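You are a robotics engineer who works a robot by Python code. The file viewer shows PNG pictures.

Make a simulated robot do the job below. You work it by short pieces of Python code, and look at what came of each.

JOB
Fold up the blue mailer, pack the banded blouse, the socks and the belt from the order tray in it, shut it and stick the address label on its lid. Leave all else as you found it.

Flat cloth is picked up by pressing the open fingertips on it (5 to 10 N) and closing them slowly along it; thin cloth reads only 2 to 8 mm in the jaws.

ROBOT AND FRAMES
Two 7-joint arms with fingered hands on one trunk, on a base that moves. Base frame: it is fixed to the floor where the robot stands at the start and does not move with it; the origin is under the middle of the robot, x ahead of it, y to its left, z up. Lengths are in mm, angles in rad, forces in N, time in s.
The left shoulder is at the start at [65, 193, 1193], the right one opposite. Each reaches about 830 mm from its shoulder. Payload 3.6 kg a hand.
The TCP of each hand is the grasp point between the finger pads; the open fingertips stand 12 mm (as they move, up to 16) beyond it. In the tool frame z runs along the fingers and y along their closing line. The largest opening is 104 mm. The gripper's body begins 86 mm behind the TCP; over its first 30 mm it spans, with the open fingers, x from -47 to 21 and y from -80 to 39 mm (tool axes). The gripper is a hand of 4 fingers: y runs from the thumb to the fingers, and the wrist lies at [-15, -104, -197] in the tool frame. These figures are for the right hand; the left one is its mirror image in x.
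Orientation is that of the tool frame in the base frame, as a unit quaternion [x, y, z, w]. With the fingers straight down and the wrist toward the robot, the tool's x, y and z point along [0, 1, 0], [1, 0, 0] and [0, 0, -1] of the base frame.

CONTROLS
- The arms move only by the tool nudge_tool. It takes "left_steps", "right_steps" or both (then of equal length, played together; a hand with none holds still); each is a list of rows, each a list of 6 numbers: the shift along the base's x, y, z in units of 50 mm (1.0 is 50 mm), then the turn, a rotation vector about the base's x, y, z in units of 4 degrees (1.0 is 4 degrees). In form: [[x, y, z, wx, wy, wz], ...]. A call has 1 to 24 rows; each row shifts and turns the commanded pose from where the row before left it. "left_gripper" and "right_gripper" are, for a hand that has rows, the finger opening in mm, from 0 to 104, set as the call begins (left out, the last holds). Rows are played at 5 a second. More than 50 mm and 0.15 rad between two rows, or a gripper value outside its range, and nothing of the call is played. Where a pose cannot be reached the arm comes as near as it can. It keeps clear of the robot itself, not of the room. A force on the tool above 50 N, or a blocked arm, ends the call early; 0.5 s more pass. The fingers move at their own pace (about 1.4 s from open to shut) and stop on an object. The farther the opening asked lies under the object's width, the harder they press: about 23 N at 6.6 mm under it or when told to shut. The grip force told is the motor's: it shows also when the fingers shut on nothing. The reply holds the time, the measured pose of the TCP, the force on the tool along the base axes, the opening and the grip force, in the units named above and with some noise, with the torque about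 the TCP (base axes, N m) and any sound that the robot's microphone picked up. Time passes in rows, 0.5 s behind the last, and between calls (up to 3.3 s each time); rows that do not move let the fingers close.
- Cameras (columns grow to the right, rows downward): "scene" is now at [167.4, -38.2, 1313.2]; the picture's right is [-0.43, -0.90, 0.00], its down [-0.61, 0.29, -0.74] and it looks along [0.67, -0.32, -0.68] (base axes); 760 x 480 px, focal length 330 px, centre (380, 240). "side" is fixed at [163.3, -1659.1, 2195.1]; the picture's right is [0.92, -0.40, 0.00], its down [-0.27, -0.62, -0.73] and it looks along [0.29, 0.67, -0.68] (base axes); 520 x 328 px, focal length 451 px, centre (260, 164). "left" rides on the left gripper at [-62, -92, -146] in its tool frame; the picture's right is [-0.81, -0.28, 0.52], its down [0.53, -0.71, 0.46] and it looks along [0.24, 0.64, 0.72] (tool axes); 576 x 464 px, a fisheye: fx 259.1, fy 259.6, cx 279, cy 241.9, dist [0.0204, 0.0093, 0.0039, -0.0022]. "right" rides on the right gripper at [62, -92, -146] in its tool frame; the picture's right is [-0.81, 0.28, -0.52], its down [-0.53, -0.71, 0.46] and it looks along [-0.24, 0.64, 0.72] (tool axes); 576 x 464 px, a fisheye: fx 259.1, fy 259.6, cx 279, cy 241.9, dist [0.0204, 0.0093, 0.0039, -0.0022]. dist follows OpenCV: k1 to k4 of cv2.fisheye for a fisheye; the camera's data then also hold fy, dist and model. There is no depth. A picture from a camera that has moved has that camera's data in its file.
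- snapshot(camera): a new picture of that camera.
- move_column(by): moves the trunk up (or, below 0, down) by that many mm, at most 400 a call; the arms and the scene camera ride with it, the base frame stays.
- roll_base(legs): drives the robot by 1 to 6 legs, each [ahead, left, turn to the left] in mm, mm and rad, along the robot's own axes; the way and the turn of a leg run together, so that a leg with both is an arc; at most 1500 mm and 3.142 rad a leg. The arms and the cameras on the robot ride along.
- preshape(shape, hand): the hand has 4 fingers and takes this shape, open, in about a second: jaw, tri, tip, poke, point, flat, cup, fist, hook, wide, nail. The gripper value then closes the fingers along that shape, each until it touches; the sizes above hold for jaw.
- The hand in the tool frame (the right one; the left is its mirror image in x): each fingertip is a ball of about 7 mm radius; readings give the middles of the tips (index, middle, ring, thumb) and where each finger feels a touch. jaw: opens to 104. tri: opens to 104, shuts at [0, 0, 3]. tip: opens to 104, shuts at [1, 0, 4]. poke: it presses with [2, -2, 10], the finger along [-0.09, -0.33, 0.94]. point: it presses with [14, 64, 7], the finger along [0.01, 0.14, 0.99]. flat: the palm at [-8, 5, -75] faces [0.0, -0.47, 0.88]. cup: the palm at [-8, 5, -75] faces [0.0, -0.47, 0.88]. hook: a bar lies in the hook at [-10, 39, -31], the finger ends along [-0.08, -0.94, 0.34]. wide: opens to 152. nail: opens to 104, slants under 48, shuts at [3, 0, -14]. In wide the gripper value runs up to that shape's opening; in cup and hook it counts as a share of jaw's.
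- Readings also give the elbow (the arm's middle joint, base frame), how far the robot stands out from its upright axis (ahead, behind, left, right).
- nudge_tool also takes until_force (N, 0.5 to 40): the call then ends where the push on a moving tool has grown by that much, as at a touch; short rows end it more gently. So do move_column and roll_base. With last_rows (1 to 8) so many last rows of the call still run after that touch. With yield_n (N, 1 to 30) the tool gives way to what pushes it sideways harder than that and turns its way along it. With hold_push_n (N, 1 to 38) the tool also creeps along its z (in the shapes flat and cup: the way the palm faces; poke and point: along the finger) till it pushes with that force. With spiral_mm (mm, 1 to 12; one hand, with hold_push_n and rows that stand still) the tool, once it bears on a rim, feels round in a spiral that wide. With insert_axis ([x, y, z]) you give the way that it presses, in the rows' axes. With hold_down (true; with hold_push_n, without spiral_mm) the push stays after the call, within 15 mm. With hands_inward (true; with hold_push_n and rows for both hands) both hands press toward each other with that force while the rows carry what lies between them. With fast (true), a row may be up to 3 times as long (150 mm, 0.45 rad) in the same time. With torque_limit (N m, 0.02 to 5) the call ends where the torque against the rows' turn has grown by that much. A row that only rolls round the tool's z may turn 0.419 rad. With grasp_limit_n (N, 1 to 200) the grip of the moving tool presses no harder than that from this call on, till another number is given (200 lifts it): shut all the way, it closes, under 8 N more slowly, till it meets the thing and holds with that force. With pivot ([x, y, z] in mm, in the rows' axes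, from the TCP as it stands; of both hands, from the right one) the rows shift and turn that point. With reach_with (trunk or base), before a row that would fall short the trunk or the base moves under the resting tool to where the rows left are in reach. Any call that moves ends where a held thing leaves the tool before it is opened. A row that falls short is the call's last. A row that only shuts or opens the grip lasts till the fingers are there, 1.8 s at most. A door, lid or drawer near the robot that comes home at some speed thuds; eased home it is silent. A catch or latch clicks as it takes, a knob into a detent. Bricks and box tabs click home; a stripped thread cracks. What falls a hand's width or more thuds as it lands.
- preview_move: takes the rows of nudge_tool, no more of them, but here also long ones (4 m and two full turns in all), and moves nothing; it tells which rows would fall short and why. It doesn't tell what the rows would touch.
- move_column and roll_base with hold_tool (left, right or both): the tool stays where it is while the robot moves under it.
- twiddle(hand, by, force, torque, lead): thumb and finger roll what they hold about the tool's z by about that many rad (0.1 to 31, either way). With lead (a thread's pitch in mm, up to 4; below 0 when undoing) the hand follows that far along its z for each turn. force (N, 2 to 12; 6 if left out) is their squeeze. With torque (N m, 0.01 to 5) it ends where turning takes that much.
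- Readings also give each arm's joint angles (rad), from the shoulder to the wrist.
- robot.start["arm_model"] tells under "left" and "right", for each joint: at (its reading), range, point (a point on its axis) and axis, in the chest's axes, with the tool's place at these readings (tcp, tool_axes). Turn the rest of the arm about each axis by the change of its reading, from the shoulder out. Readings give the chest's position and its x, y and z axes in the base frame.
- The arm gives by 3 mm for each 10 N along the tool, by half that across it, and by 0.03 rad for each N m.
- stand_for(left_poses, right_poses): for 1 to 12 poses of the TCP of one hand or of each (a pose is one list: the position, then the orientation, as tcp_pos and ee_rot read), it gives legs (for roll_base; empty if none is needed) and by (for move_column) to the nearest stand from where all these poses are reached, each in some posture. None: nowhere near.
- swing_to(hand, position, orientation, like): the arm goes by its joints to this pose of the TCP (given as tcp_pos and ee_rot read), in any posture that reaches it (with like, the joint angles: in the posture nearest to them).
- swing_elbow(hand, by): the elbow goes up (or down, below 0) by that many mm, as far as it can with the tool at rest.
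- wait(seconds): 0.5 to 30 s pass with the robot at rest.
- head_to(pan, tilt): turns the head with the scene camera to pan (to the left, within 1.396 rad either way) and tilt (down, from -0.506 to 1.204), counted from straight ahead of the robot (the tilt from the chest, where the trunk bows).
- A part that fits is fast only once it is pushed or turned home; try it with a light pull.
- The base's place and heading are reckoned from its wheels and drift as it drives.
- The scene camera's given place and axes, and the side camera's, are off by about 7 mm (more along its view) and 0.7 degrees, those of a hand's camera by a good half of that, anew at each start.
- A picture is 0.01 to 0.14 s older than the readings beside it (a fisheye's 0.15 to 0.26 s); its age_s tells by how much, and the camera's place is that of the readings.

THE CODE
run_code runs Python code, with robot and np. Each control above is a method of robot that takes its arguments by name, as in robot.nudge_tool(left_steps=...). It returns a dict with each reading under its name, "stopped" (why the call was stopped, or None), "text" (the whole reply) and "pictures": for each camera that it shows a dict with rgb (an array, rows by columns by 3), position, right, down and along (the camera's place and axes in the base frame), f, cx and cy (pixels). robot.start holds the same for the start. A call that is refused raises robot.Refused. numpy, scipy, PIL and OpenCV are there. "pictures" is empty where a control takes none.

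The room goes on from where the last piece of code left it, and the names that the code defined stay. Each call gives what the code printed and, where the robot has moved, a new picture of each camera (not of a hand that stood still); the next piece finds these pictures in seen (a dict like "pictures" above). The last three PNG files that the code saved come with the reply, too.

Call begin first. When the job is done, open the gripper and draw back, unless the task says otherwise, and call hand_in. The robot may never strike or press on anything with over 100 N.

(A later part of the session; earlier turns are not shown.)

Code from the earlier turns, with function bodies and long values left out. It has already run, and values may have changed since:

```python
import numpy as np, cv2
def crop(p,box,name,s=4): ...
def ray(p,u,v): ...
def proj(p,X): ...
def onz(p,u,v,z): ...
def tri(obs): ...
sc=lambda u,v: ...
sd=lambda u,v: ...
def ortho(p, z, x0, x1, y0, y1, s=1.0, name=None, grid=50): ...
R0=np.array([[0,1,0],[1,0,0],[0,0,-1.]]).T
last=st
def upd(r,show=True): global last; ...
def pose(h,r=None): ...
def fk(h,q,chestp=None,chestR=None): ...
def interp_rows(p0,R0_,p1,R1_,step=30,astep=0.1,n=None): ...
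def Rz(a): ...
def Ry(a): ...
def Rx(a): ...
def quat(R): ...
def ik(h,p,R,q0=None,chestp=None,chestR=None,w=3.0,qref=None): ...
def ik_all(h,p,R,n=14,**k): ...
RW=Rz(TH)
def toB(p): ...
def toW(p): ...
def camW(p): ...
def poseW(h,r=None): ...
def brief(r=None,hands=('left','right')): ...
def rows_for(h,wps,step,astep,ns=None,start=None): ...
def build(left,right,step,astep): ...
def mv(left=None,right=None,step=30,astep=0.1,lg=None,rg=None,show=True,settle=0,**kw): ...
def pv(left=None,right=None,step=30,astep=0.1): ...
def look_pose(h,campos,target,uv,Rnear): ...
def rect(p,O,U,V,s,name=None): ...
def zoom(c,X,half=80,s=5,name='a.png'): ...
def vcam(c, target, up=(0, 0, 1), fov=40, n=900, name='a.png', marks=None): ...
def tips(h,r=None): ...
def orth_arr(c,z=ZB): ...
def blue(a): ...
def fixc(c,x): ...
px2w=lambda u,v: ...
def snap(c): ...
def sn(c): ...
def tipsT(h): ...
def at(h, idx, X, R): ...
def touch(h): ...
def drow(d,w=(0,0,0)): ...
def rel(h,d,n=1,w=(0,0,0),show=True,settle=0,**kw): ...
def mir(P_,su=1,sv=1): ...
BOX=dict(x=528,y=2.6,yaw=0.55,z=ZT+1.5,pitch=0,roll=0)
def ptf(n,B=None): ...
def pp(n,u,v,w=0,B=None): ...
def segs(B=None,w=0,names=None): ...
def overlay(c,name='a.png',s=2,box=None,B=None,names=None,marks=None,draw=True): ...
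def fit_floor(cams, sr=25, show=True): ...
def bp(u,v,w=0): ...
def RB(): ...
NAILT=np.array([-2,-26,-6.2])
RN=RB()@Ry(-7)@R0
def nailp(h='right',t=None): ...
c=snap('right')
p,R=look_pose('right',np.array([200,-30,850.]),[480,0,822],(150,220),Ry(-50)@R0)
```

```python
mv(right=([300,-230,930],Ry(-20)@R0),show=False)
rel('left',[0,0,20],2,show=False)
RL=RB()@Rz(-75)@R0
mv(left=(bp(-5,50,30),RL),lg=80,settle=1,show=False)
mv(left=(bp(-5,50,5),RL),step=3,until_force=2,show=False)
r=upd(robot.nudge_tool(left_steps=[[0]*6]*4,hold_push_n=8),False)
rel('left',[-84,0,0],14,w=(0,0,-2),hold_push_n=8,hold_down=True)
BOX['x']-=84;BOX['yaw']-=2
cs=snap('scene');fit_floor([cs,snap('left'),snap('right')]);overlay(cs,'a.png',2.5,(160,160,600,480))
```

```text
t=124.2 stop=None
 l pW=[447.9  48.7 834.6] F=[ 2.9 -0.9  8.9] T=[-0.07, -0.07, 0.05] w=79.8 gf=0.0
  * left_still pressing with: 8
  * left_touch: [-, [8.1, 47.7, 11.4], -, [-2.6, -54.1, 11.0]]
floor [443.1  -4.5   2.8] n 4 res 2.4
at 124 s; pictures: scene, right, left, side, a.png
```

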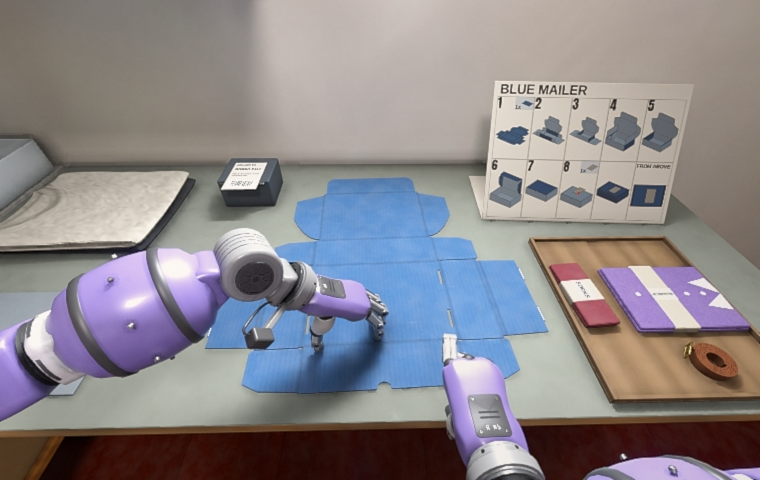

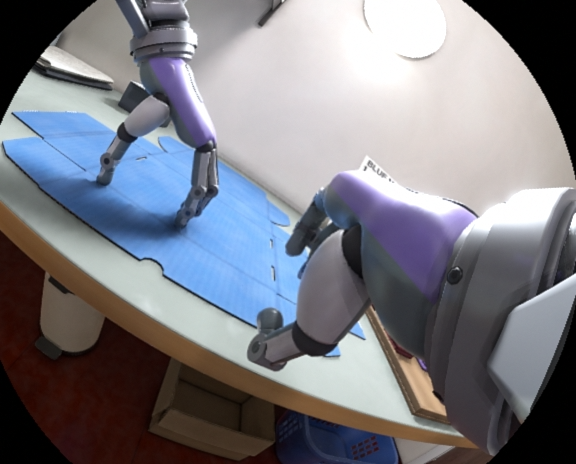

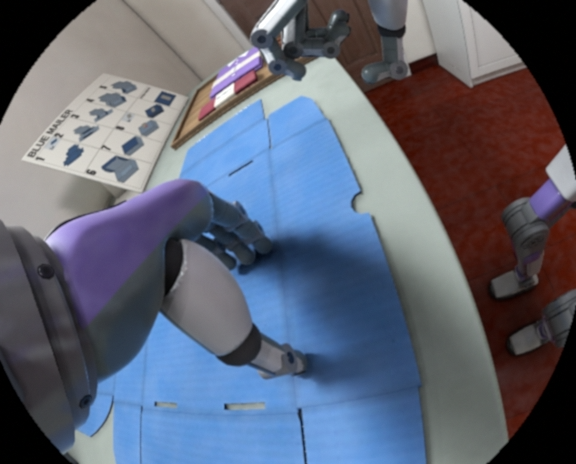

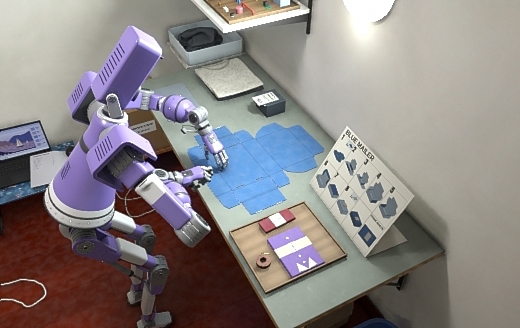

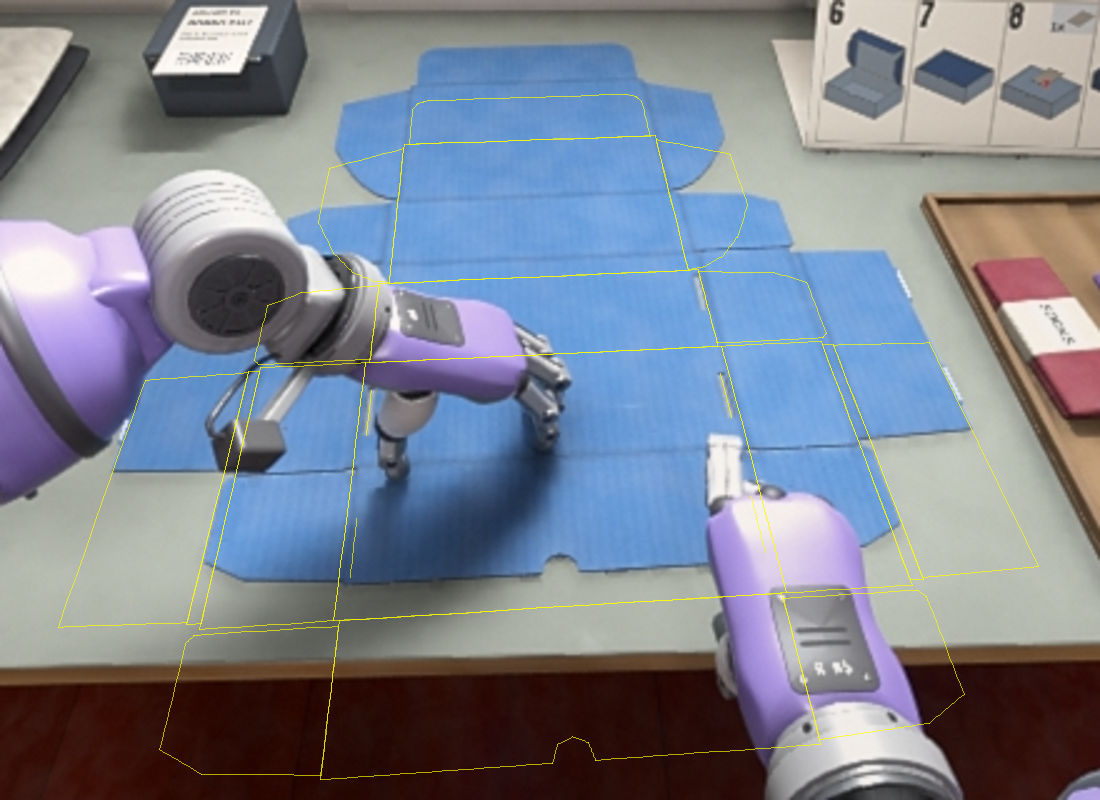

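```python
BOX.update(x=537.4,y=0.2,yaw=2.2)
rel('left',[0,0,30],2,show=False)
upd(robot.preshape(shape='wide',hand='left'),False);print(tipsT('left'))
RL=RB()@Rz(-85)@R0
mv(left=(bp(0,25,25),RL),lg=135,settle=3,show=False);print(tipsT('left'))
fit_floor([snap('scene'),snap('left'),snap('right')])
mv(left=(bp(0,25,-15),RL),step=3,until_force=2,show=False)
r=upd(robot.nudge_tool(left_steps=[[0]*6]*4,hold_push_n=6));print(tips('left'))
rel('left',[-24,0,0],4,hold_push_n=6,hold_down=True)
cs=snap('scene');fit_floor([cs,snap('left'),snap('right')],sr=30)
c=snap('right');vcam(c,poseW('left')[0]+[0,0,30],fov=60,marks=tips('left'));
```

```text
[[ -5.9  81.4 -12.7]
 [ 11.4  82.2 -12.2]
 [ 28.3  79.  -13.9]
 [  0.9 -83.3 -13.9]]
[[ -5.9  74.   -7.2]
 [ 10.9  75.3  -5.8]
 [ 27.2  75.3 -10.6]
 [  1.5 -74.8  -8. ]]
floor [537.6   0.2   2.8] n 8 res 1.9
t=131.4 stop=None
 l pW=[538.4  24.7 823.1] F=[-0.9  2.   6. ] T=[-0.26, -0.08, -0.05] w=135.3 gf=0.1
 r pW=[357.8 -90.3 874.4] F=[0.2 0.1 0.4] T=[0.02, 0.0, -0.01] w=45.8 gf=0.1
  * left_mean force: [-0.53, 1.58, 3.67]
  * left_touch: [-, [9.2, 78.0, 1.6], -, [0.0, -74.6, -0.8]]
  * right_mean force: [-0.15, 0.22, -0.22]
[[541.6 -49.3 831.2]
 [557.5 -47.9 830. ]
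 [574.6 -46.5 834.7]
 [528.9  99.9 830.5]]
t=132.8 stop=None
 l pW=[514.2  25.  822.1] F=[2.2 1.8 7.2] T=[-0.05, -0.09, 0.04] w=135.4 gf=0.1
  * left_still pressing with: 6
  * left_touch: [-, [7.6, 80.4, -0.1], -, [0.4, -75.0, -0.6]]
floor [536.6   0.5   2.8] n 7 res 1.9
at 133 s; pictures: scene, left, side, a.png
```

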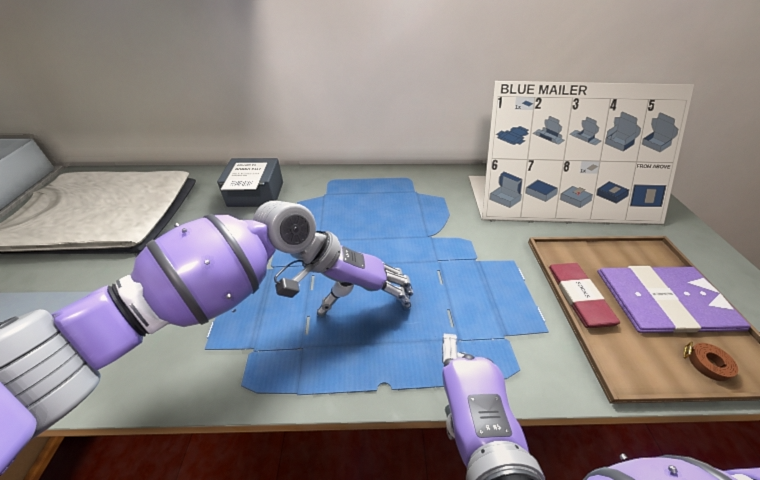

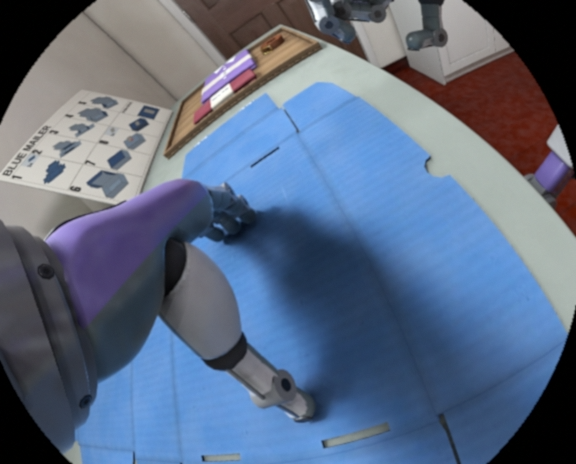

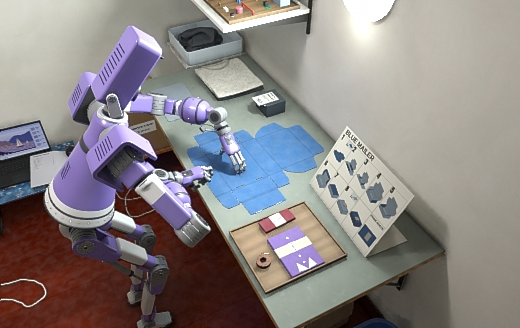

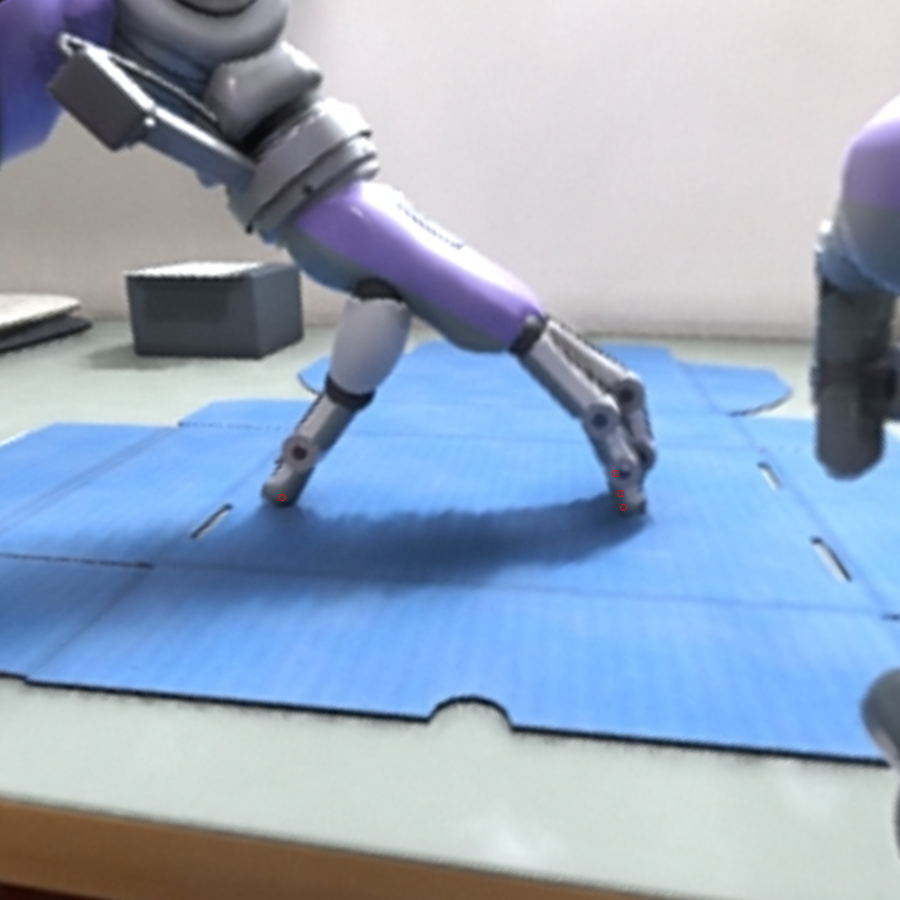

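```python
rel('left',[0,0,50],2,show=False)
mv(right=([450,-200,920],R0),show=False)
upd(robot.preshape(shape='poke',hand='left'),False);upd(robot.preshape(shape='poke',hand='right'),False)
RL=Rz(-15)@R0;RR=Rz(15)@R0
mv(left=(bp(102,245,50),RL),right=(bp(102,-245,50),RR),settle=2,show=False);print(tipsT('left')[0],tipsT('right')[0])
def touchdown(h,dz=30,f=1.5,step=2.5,up=0):
    p,R=poseW(h);r=mv(**{h:(p-[0,0,dz],R)},step=step,until_force=f,show=False)
    if up: rel(h,[0,0,up],1,show=False)
    print(h,'down',r['stopped'] is not None,poseW(h)[0],tips(h)[0],RW.T@np.array(last[h+'_wrist_force']))
mv(left=(bp(102,245,22),RL),right=(bp(102,-245,22),RR),show=False)
touchdown('left');touchdown('right')
cs=snap('scene');overlay(cs,'a.png',2.5,(160,160,600,480),marks=[tips('left')[0],tips('right')[0]])
```

```text
[-2.4  0.2  2.4] [ 3.3 -0.1  3.8]
left down True [628.3 248.  829.6] [627.8 245.9 826.1] [-0.4  0.1  0.9]
right down True [ 651.2 -240.5  830.1] [ 648.2 -237.5  828.5] [-0.6 -0.5  0.1]
at 145 s; pictures: scene, right, left, side, a.png
```

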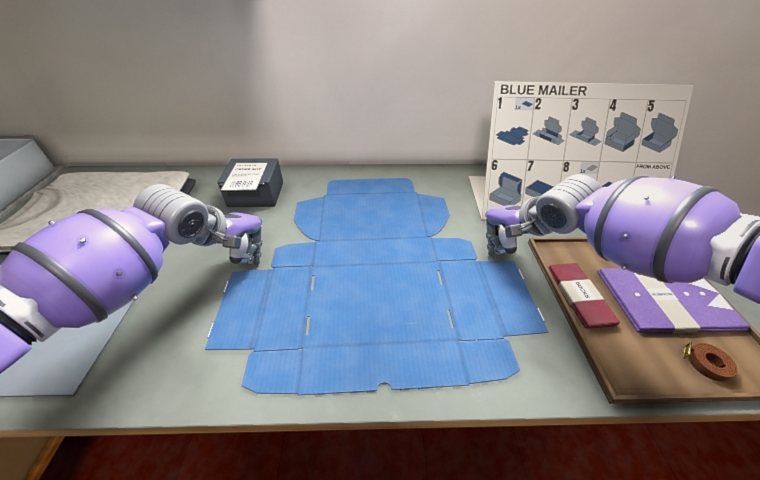

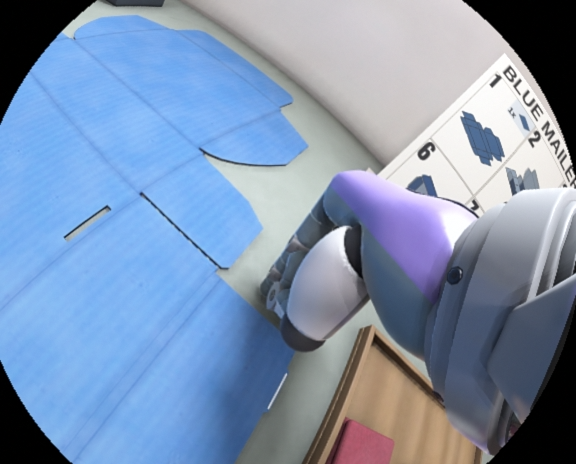

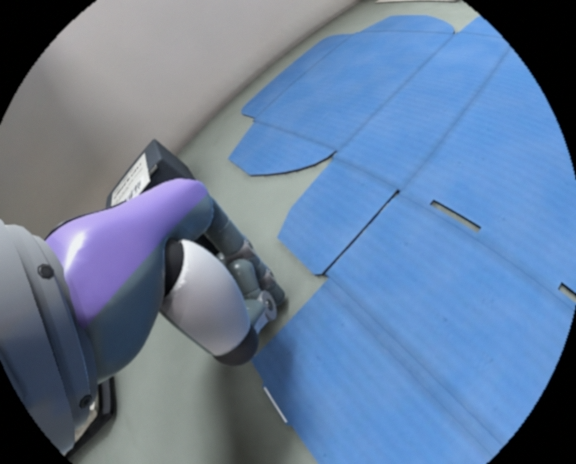

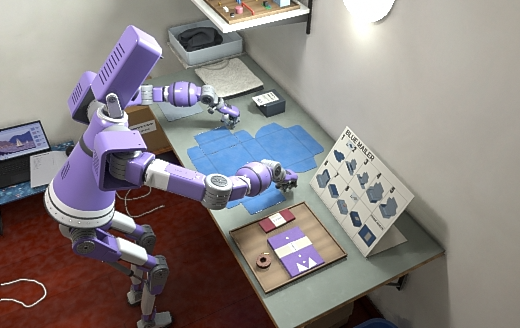

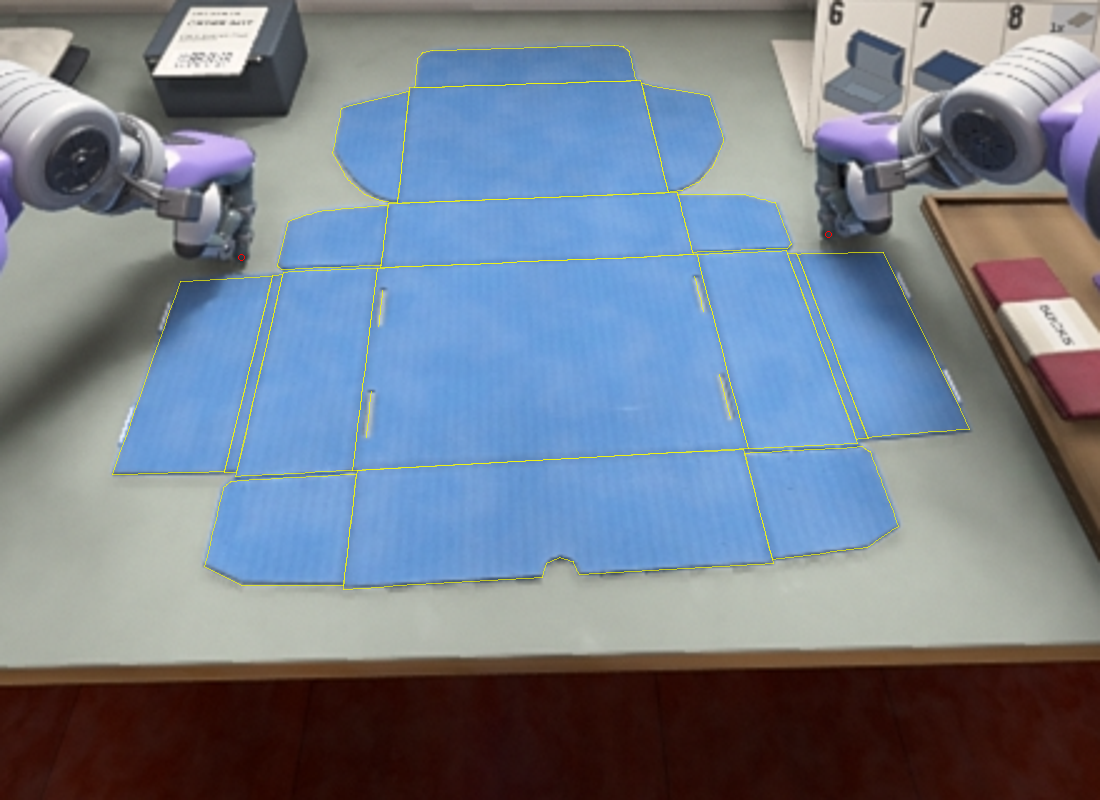

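```python
mv(left=([590,247,829.6],None),right=([600,-241,829.8],None),step=5)
mv(left=([534,247,829.6],None),right=([540,-241,829.8],None),step=5)
BOX.update(x=445,yaw=0.6)
cs=snap('scene');fit_floor([cs,snap('left'),snap('right')]);overlay(cs,'a.png',2.5,(160,160,600,480),marks=[tips('left')[0],tips('right')[0]])
```

```text
t=148.0 stop=None
 l pW=[590.4 247.2 831.6] F=[ 0.  -0.9  0.5] T=[-0.03, 0.0, -0.01] w=0.1 gf=0.1
 r pW=[ 601.9 -241.4  830. ] F=[0.2 0.2 2. ] T=[0.03, 0.01, -0.01] w=0.0 gf=0.1
  * left_touch: [[-3.0, -3.1, 8.3], -, -, -]
  * right_touch: [[2.9, -1.8, 8.0], -, -, -]
t=151.2 stop=None
 l pW=[535.  246.4 831.4] F=[ 1.7 -0.1  4. ] T=[-0.01, 0.0, 0.04] w=0.1 gf=0.0
 r pW=[ 538.4 -239.   832. ] F=[0.7 0.1 3. ] T=[-0.01, -0.01, -0.02] w=0.0 gf=0.1
  * left_touch: [[-3.1, -1.4, 8.2], -, -, -]
  * right_touch: [[1.2, 0.5, 8.5], -, -, -]
floor [453.8   3.5   0.6] n 7 res 26.0
at 151 s; pictures: scene, right, left, side, a.png
```

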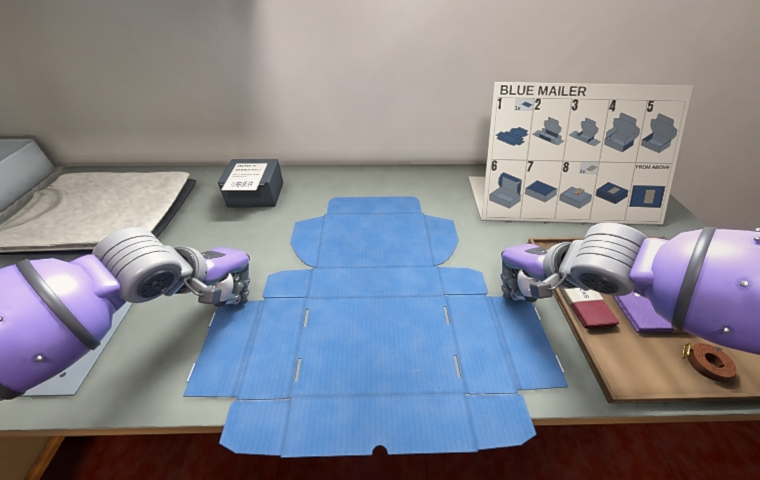

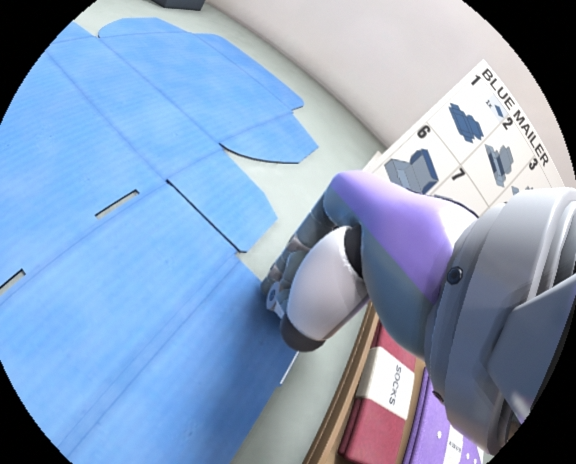

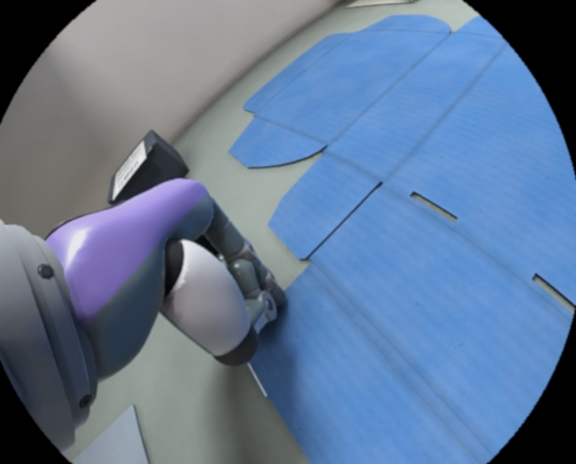

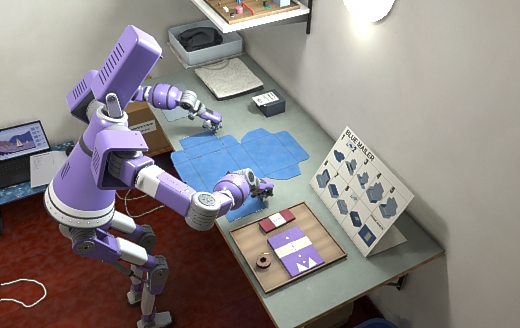

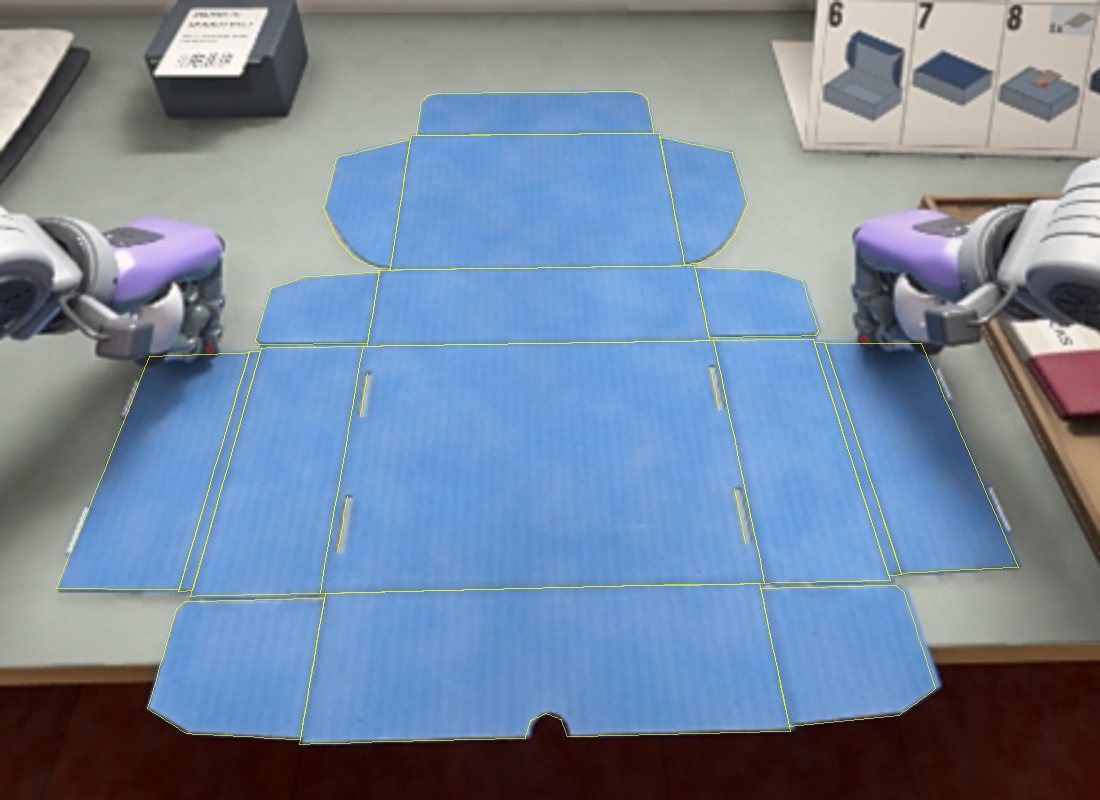

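```python
mv(left=([534,247,900],None),right=([540,-241,900],None),show=False)
upd(robot.preshape(shape='jaw',hand='left'),False);upd(robot.preshape(shape='nail',hand='right'),False)
RL=RB()@Rz(-80)@R0
mv(left=(bp(15,60,60),RL),right=([330,-160,920],Ry(-20)@R0),lg=80,rg=46,settle=2,show=False)
def hold(h,f,dz=25,**k):
    p,R=poseW(h);mv(**{h:(p-[0,0,dz],R)},step=3,until_force=2,show=False)
    r=upd(robot.nudge_tool(**{h+'_steps':[[0]*6]*5},hold_push_n=f,hold_down=True),False);print(h,'holds',poseW(h)[0],RW.T@np.array(r[h+'_wrist_force']))
mv(left=(bp(15,60,24),RL),show=False);hold('left',14)
THB=np.array([1.2,-31,-14.6])
def arcF(th,r=62,v=-50,off=8.5):
    t=np.radians(th);return bp(-89-r*np.cos(t)-off*np.sin(t),v,1.5+r*np.sin(t)-off*np.cos(t))
RN=RB()@Ry(-35)@R0
wp=[at('right',THB,arcF(0)+[-45,0,60],RN),at('right',THB,arcF(0)+[-45,0,-8],RN),at('right',THB,arcF(0)+[0,0,-8],RN)]
pv(right=wp)
mv(right=wp,step=15,settle=1);print(tips('right'))
```

```text
left holds [467.7  63.7 834.5] [-2.   0.8 15.6]
right hand would fall short: row 1, 2, 3, 4, 5, 6, 7 (row 1: joint 4 at its end (1 is at the shoulder); short by 26.0 mm and 0.052 rad; another posture of the arm reaches the last pose; with reach_with the robot looks for a place from which the rows are in reach)
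t=162.1 stop=None
 r pW=[ 415.8 -192.3  909.5] F=[ 0.6 -0.6  0.5] T=[-0.01, -0.02, -0.02] w=47.3 gf=0.0
  * left_still pressing with: 14
  * left_touch: [-, [7.6, 47.0, 11.6], -, [-4.3, -53.8, 10.7]]
  * right hand out of reach, approached as far as the arm can: row 1 (row 1: joint 4 at its end (1 is at the shoulder); short by 14.0 mm and 0.035 rad)
[[ 442.1 -188.3  928. ]
 [ 403.3 -202.2  954.5]
 [ 400.1 -218.3  962.2]
 [ 382.2 -194.9  916.3]]
at 162 s; pictures: scene, right, left, side
```

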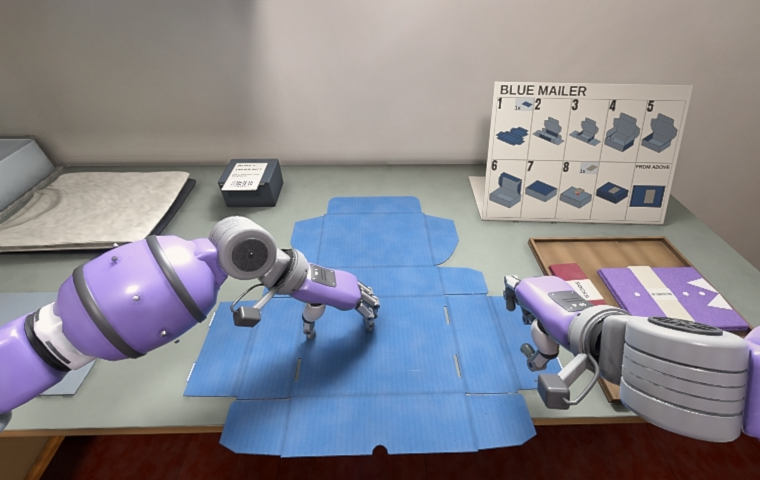

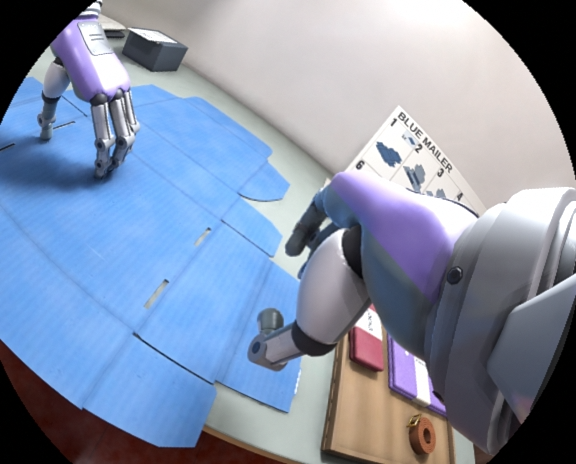

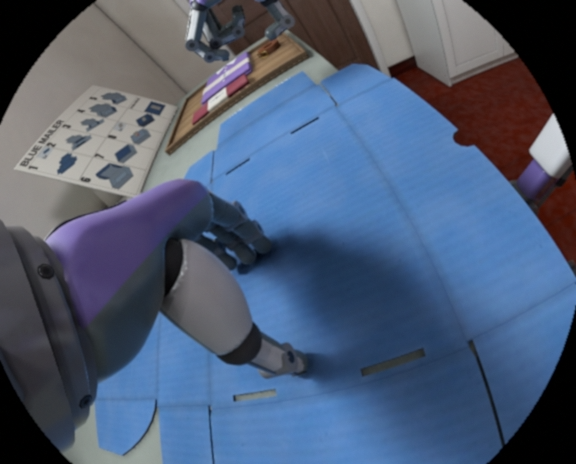

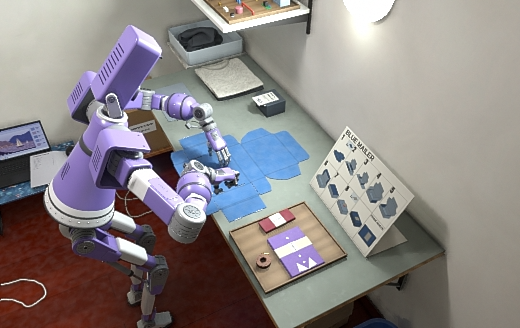

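```python
rel('left',[0,0,40],2,show=False)
r=upd(robot.roll_base(legs=[[-90,0,0]]));print(r['robot x, y, heading'])
cs=snap('scene');fit_floor([cs,snap('left'),snap('right')])
RL=RB()@Rz(-80)@R0
mv(left=(bp(15,60,50),RL),show=False)
mv(left=(bp(15,60,24),RL),show=False);hold('left',14)
wp=[at('right',THB,arcF(0)+[-45,0,60],RN),at('right',THB,arcF(0)+[-45,0,-8],RN),at('right',THB,arcF(0)+[0,0,-8],RN)]
pv(right=wp)
```

```text
t=164.5 stop=None
 l pW=[376.8  63.5 866.3] F=[-0.3  0.3  0.4] T=[0.0, 0.0, 0.03] w=80.3 gf=0.1
 r pW=[ 325.6 -191.   910.3] F=[ 0.1  0.5 -0.1] T=[-0.02, 0.0, 0.01] w=47.3 gf=0.0
[19.7, -296.5, 0.069]
floor [450.8   2.7   1.1] n 6 res 1.6
left holds [463.1  61.5 833.6] [-2.7  1.  14.5]
right hand would fall short: row 1, 2, 3, 4, 5 (row 1: joint 4 at its end (1 is at the shoulder); short by 25.0 mm and 0.07 rad; another posture of the arm reaches the last pose; with reach_with the robot looks for a place from which the rows are in reach)
at 169 s; pictures: scene, right, left, side
```

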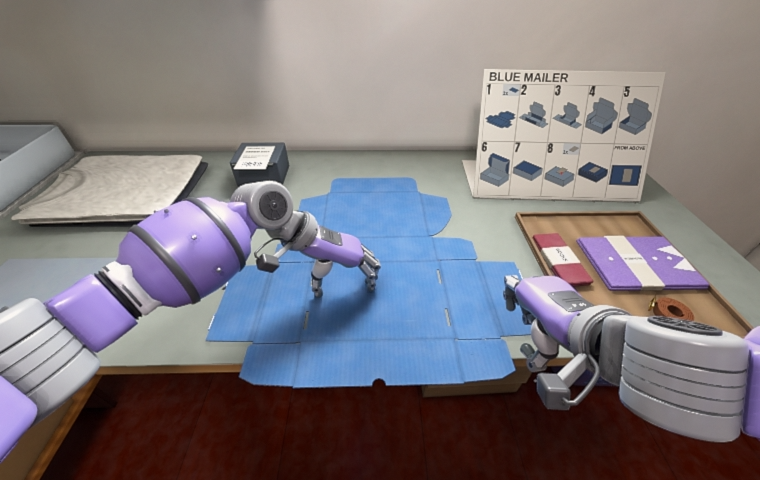

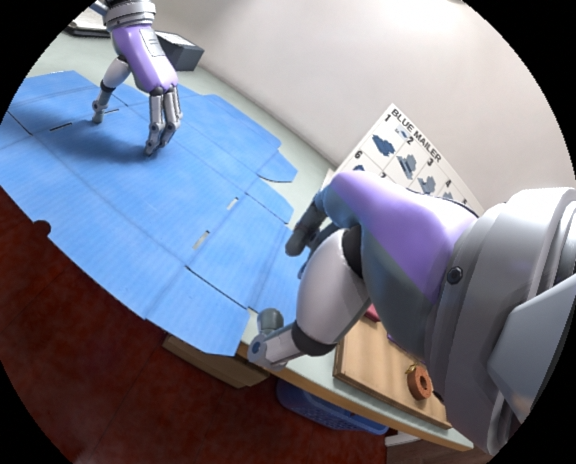

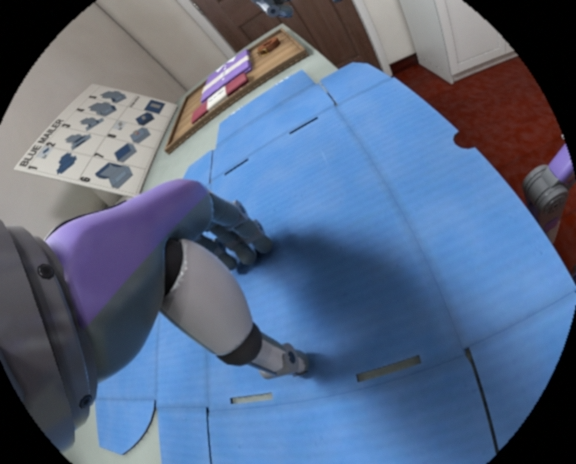

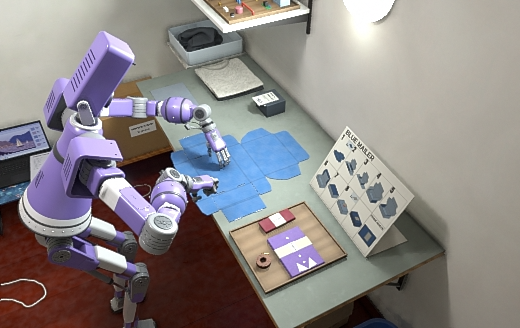

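```python
print(last['right_joint angles'])
wp=[at('right',THB,arcF(0)+[10,-40,50],RN),at('right',THB,arcF(0)+[-35,0,28],RN),at('right',THB,arcF(0)+[-35,0,-8],RN),at('right',THB,arcF(0)+[0,0,-8],RN)]
pv(right=wp)
mv(right=wp,step=15,settle=1);print(tips('right'),arcF(0))
```

```text
[1.52, 1.29, -1.573, 2.505, 0.237, -1.152, 1.41]
every row is in reach
t=173.4 stop=None
 r pW=[334.5 -50.3 812.3] F=[ 0.9 -0.4 -0.1] T=[0.0, -0.02, -0.01] w=47.3 gf=0.2
  * left_still pressing with: 14
  * left_touch: [-, [8.8, 48.1, 12.0], -, [-2.8, -53.4, 10.5]]
[[352.  -49.  839.6]
 [305.  -59.6 848.6]
 [297.9 -75.5 853.7]
 [300.8 -49.8 805.7]] [300.7 -50.2 813.3]
at 173 s; pictures: scene, right, side
```

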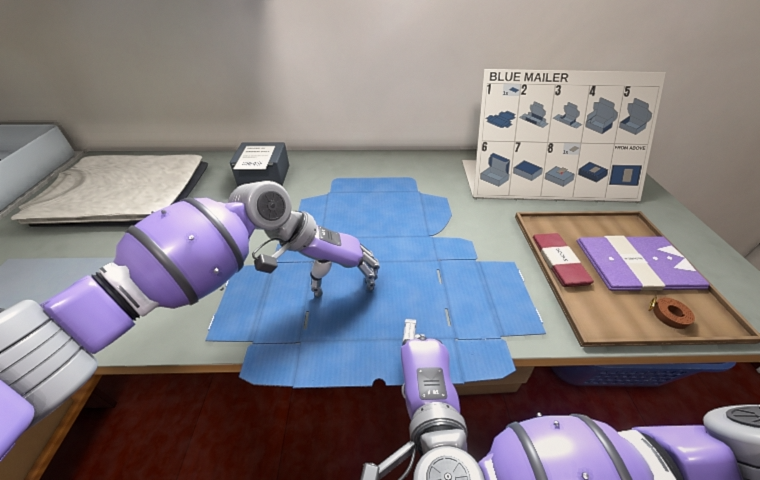

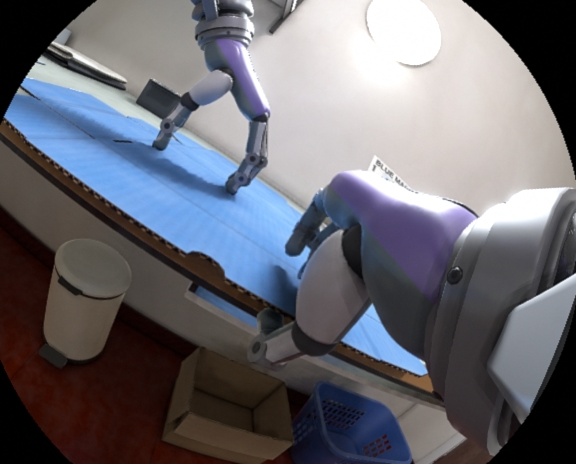

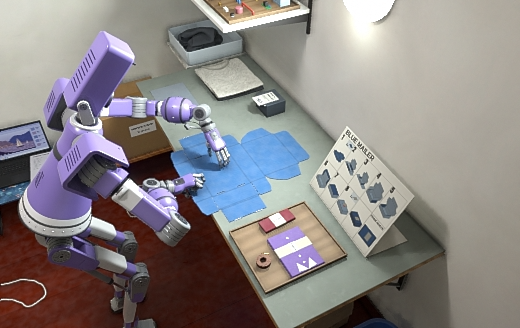

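```python
def mF(h): 
    return RW.T@np.array(last.get(h+'_mean force',last[h+'_wrist_force']))
def pitchF(th): return np.interp(th,[0,30,90,140],[35,35,10,0])
def foldF(ths,v=-50):
    for th in ths:
        mv(right=at('right',THB,arcF(th,v=v),RB()@Ry(-pitchF(th))@R0),step=6,astep=0.06,settle=4,show=False)
        F=mF('right');t=np.radians(th)
        print(th,'F',F,'tang',round(-(F[0]*np.sin(t)+F[2]*np.cos(t)),2),tips('right')[3],touch('right'),last['stopped'],'L',poseW('left')[0],mF('left'))
foldF([4,10,20,30,45,60,75,90])
BOX['front']=90
cs=snap('scene');cl=snap('left');fit_floor([cs,cl]);overlay(cl,'a.png',2);
```

```text
4 F [-0.   0.1 -1.4] tang 1.37 [299.5 -50.7 815.9] [None, None, None, [1.0, -27.0, -19.4]] None L [463.6  63.3 833.4] [-2.2  2.  14. ]
10 F [ 0.4  0.1 -3.4] tang 3.3 [300.4 -52.2 825.1] [None, None, None, [1.0, -26.7, -19.3]] None L [465.   62.6 834.2] [-1.2  1.3 13.3]
20 F [ 0.3 -1.1 -4.5] tang 4.19 [301.1 -50.  833.7] [None, None, None, [0.9, -26.2, -17.8]] None L [465.1  63.7 834.8] [-1.7  0.9 15.1]
30 F [-2.1 -1.2 -5.1] tang 5.44 [305.  -50.4 847.5] [None, None, None, [1.2, -25.5, -17.7]] None L [464.8  62.4 836.4] [-1.1  0.6 15.1]
45 F [-2.9 -2.7 -4.9] tang 5.46 [314.2 -50.6 858. ] [None, None, None, [1.2, -25.9, -16.9]] None L [465.   62.4 836.1] [ 0.4  0.5 13.9]
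60 F [-3.  -2.3 -4.7] tang 4.94 [323.7 -48.6 871.7] [None, None, None, [1.5, -24.8, -16.5]] None L [465.2  62.5 836. ] [ 0.8  0.5 13.2]
75 F [-3.2 -1.2 -4.5] tang 4.27 [339.4 -48.3 880.7] [None, None, None, [1.4, -25.2, -15.4]] None L [466.1  62.2 835.1] [ 2.2 -0.  12.5]
90 F [-3.6 -1.3 -2.2] tang 3.63 [355.3 -49.4 885.4] [None, None, None, [0.5, -25.4, -14.4]] None L [466.   62.1 833.4] [ 2.5 -1.1 13.2]
floor [457.   -0.7   2.3] n 2 res 0.5
at 186 s; pictures: scene, right, left, side, a.png
```

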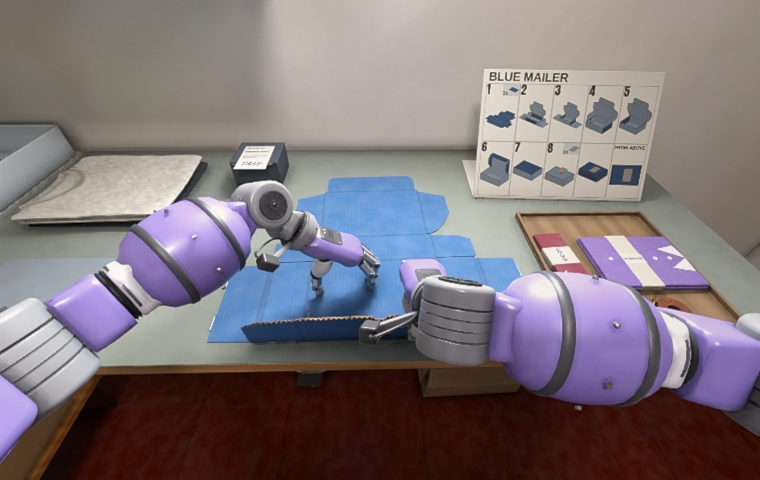

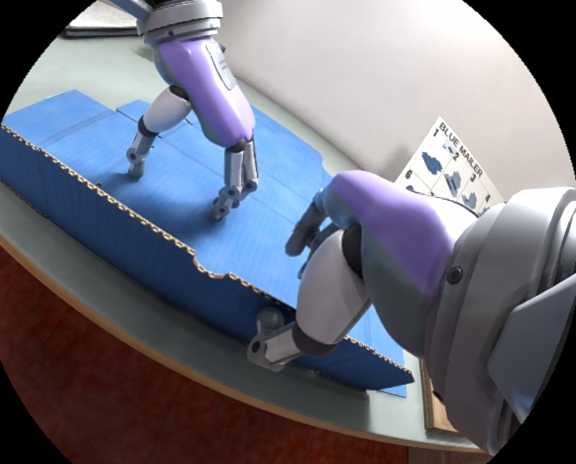

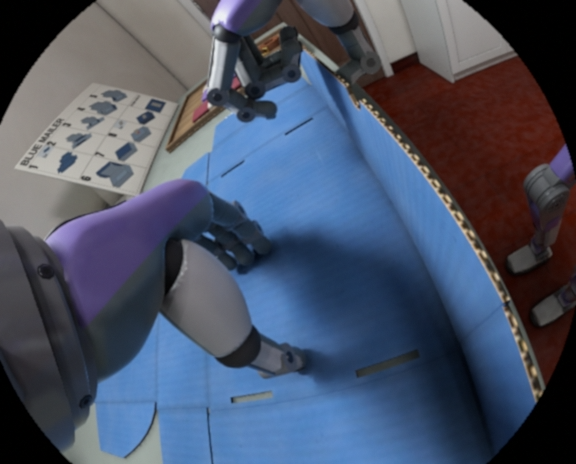

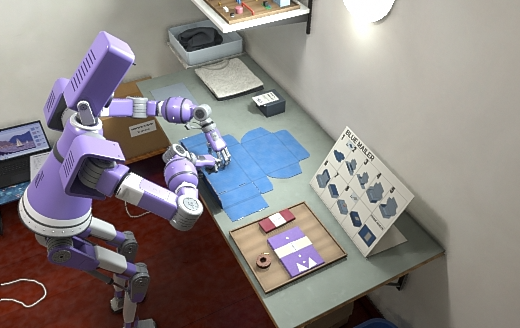

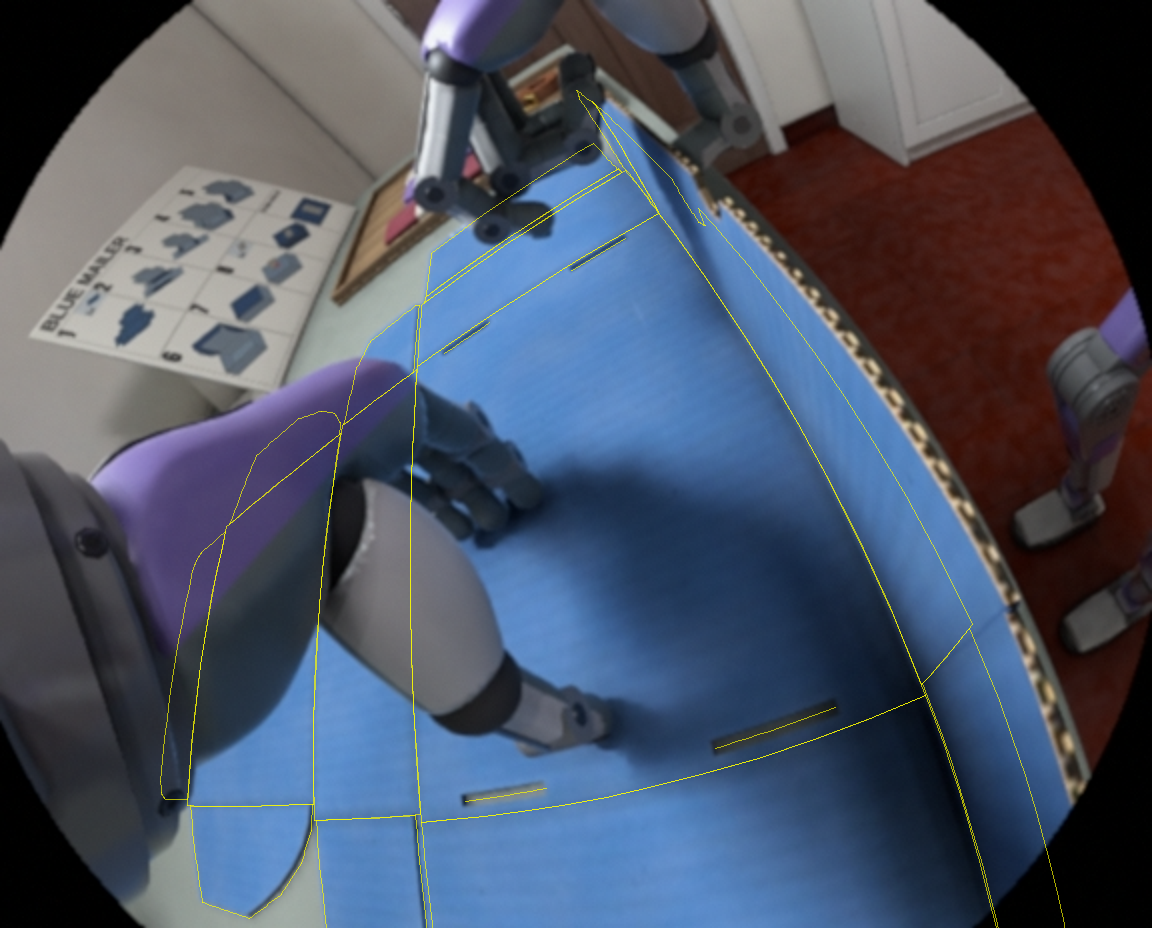

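```python
foldF([100,112])
cl=snap('left');cs=snap('scene');fit_floor([cs,cl]);BOX['front']=110;overlay(cl,'a.png',2,names=['floor','front','feL','feR'])
foldF([104,96,88,80,72,64])
cl=snap('left');BOX['front']=80;overlay(cl,'b.png',2,names=['floor','front','feL','feR'])
```

```text
100 F [-4.3  1.6 -0.6] tang 4.16 [372.2 -53.2 887.7] [None, None, None, [-2.0, -25.7, -8.1]] None L [466.2  61.7 833.3] [ 2.7 -1.  14.6]
112 F [-3.9  1.4  1.2] tang 4.08 [387.3 -55.3 884.1] [None, None, None, [-1.9, -24.3, -7.2]] None L [466.2  61.7 833.3] [ 2.5 -0.9 14.7]
slots found 1
104 F [-2.2 -0.4  1.3] tang 2.4 [375.4 -56.9 882.9] [None, None, None, [-2.3, -26.2, -6.9]] None L [466.2  61.6 833.3] [ 2.5 -0.7 14.7]
96 F [-1.9 -1.2 -0.4] tang 1.88 [369.2 -53.5 883.4] [None, None, None, [-0.8, -25.1, -9.1]] None L [466.2  61.6 833.3] [ 2.  -0.7 14.6]
88 F [-1.1  0.4 -0.1] tang 1.07 [360.  -55.2 883.9] [None, None, None, [1.3, -23.8, -13.5]] None L [466.2  61.6 833.3] [ 2.1 -1.  14.7]
80 F [-0.5 -0.1  0.2] tang 0.47 [351.9 -57.5 882.7] None None L [466.3  61.6 833.3] [ 2.  -0.4 14.9]
72 F [-0.2 -0.1 -0.1] tang 0.23 [343.7 -54.1 878.8] None None L [466.3  61.6 833.3] [ 1.9 -0.5 14.9]
64 F [-0.3  0.1  0.2] tang 0.21 [333.7 -56.4 874. ] None None L [466.3  61.6 833.3] [ 1.9 -0.4 15. ]
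at 198 s; pictures: scene, right, side, a.png, b.png
```

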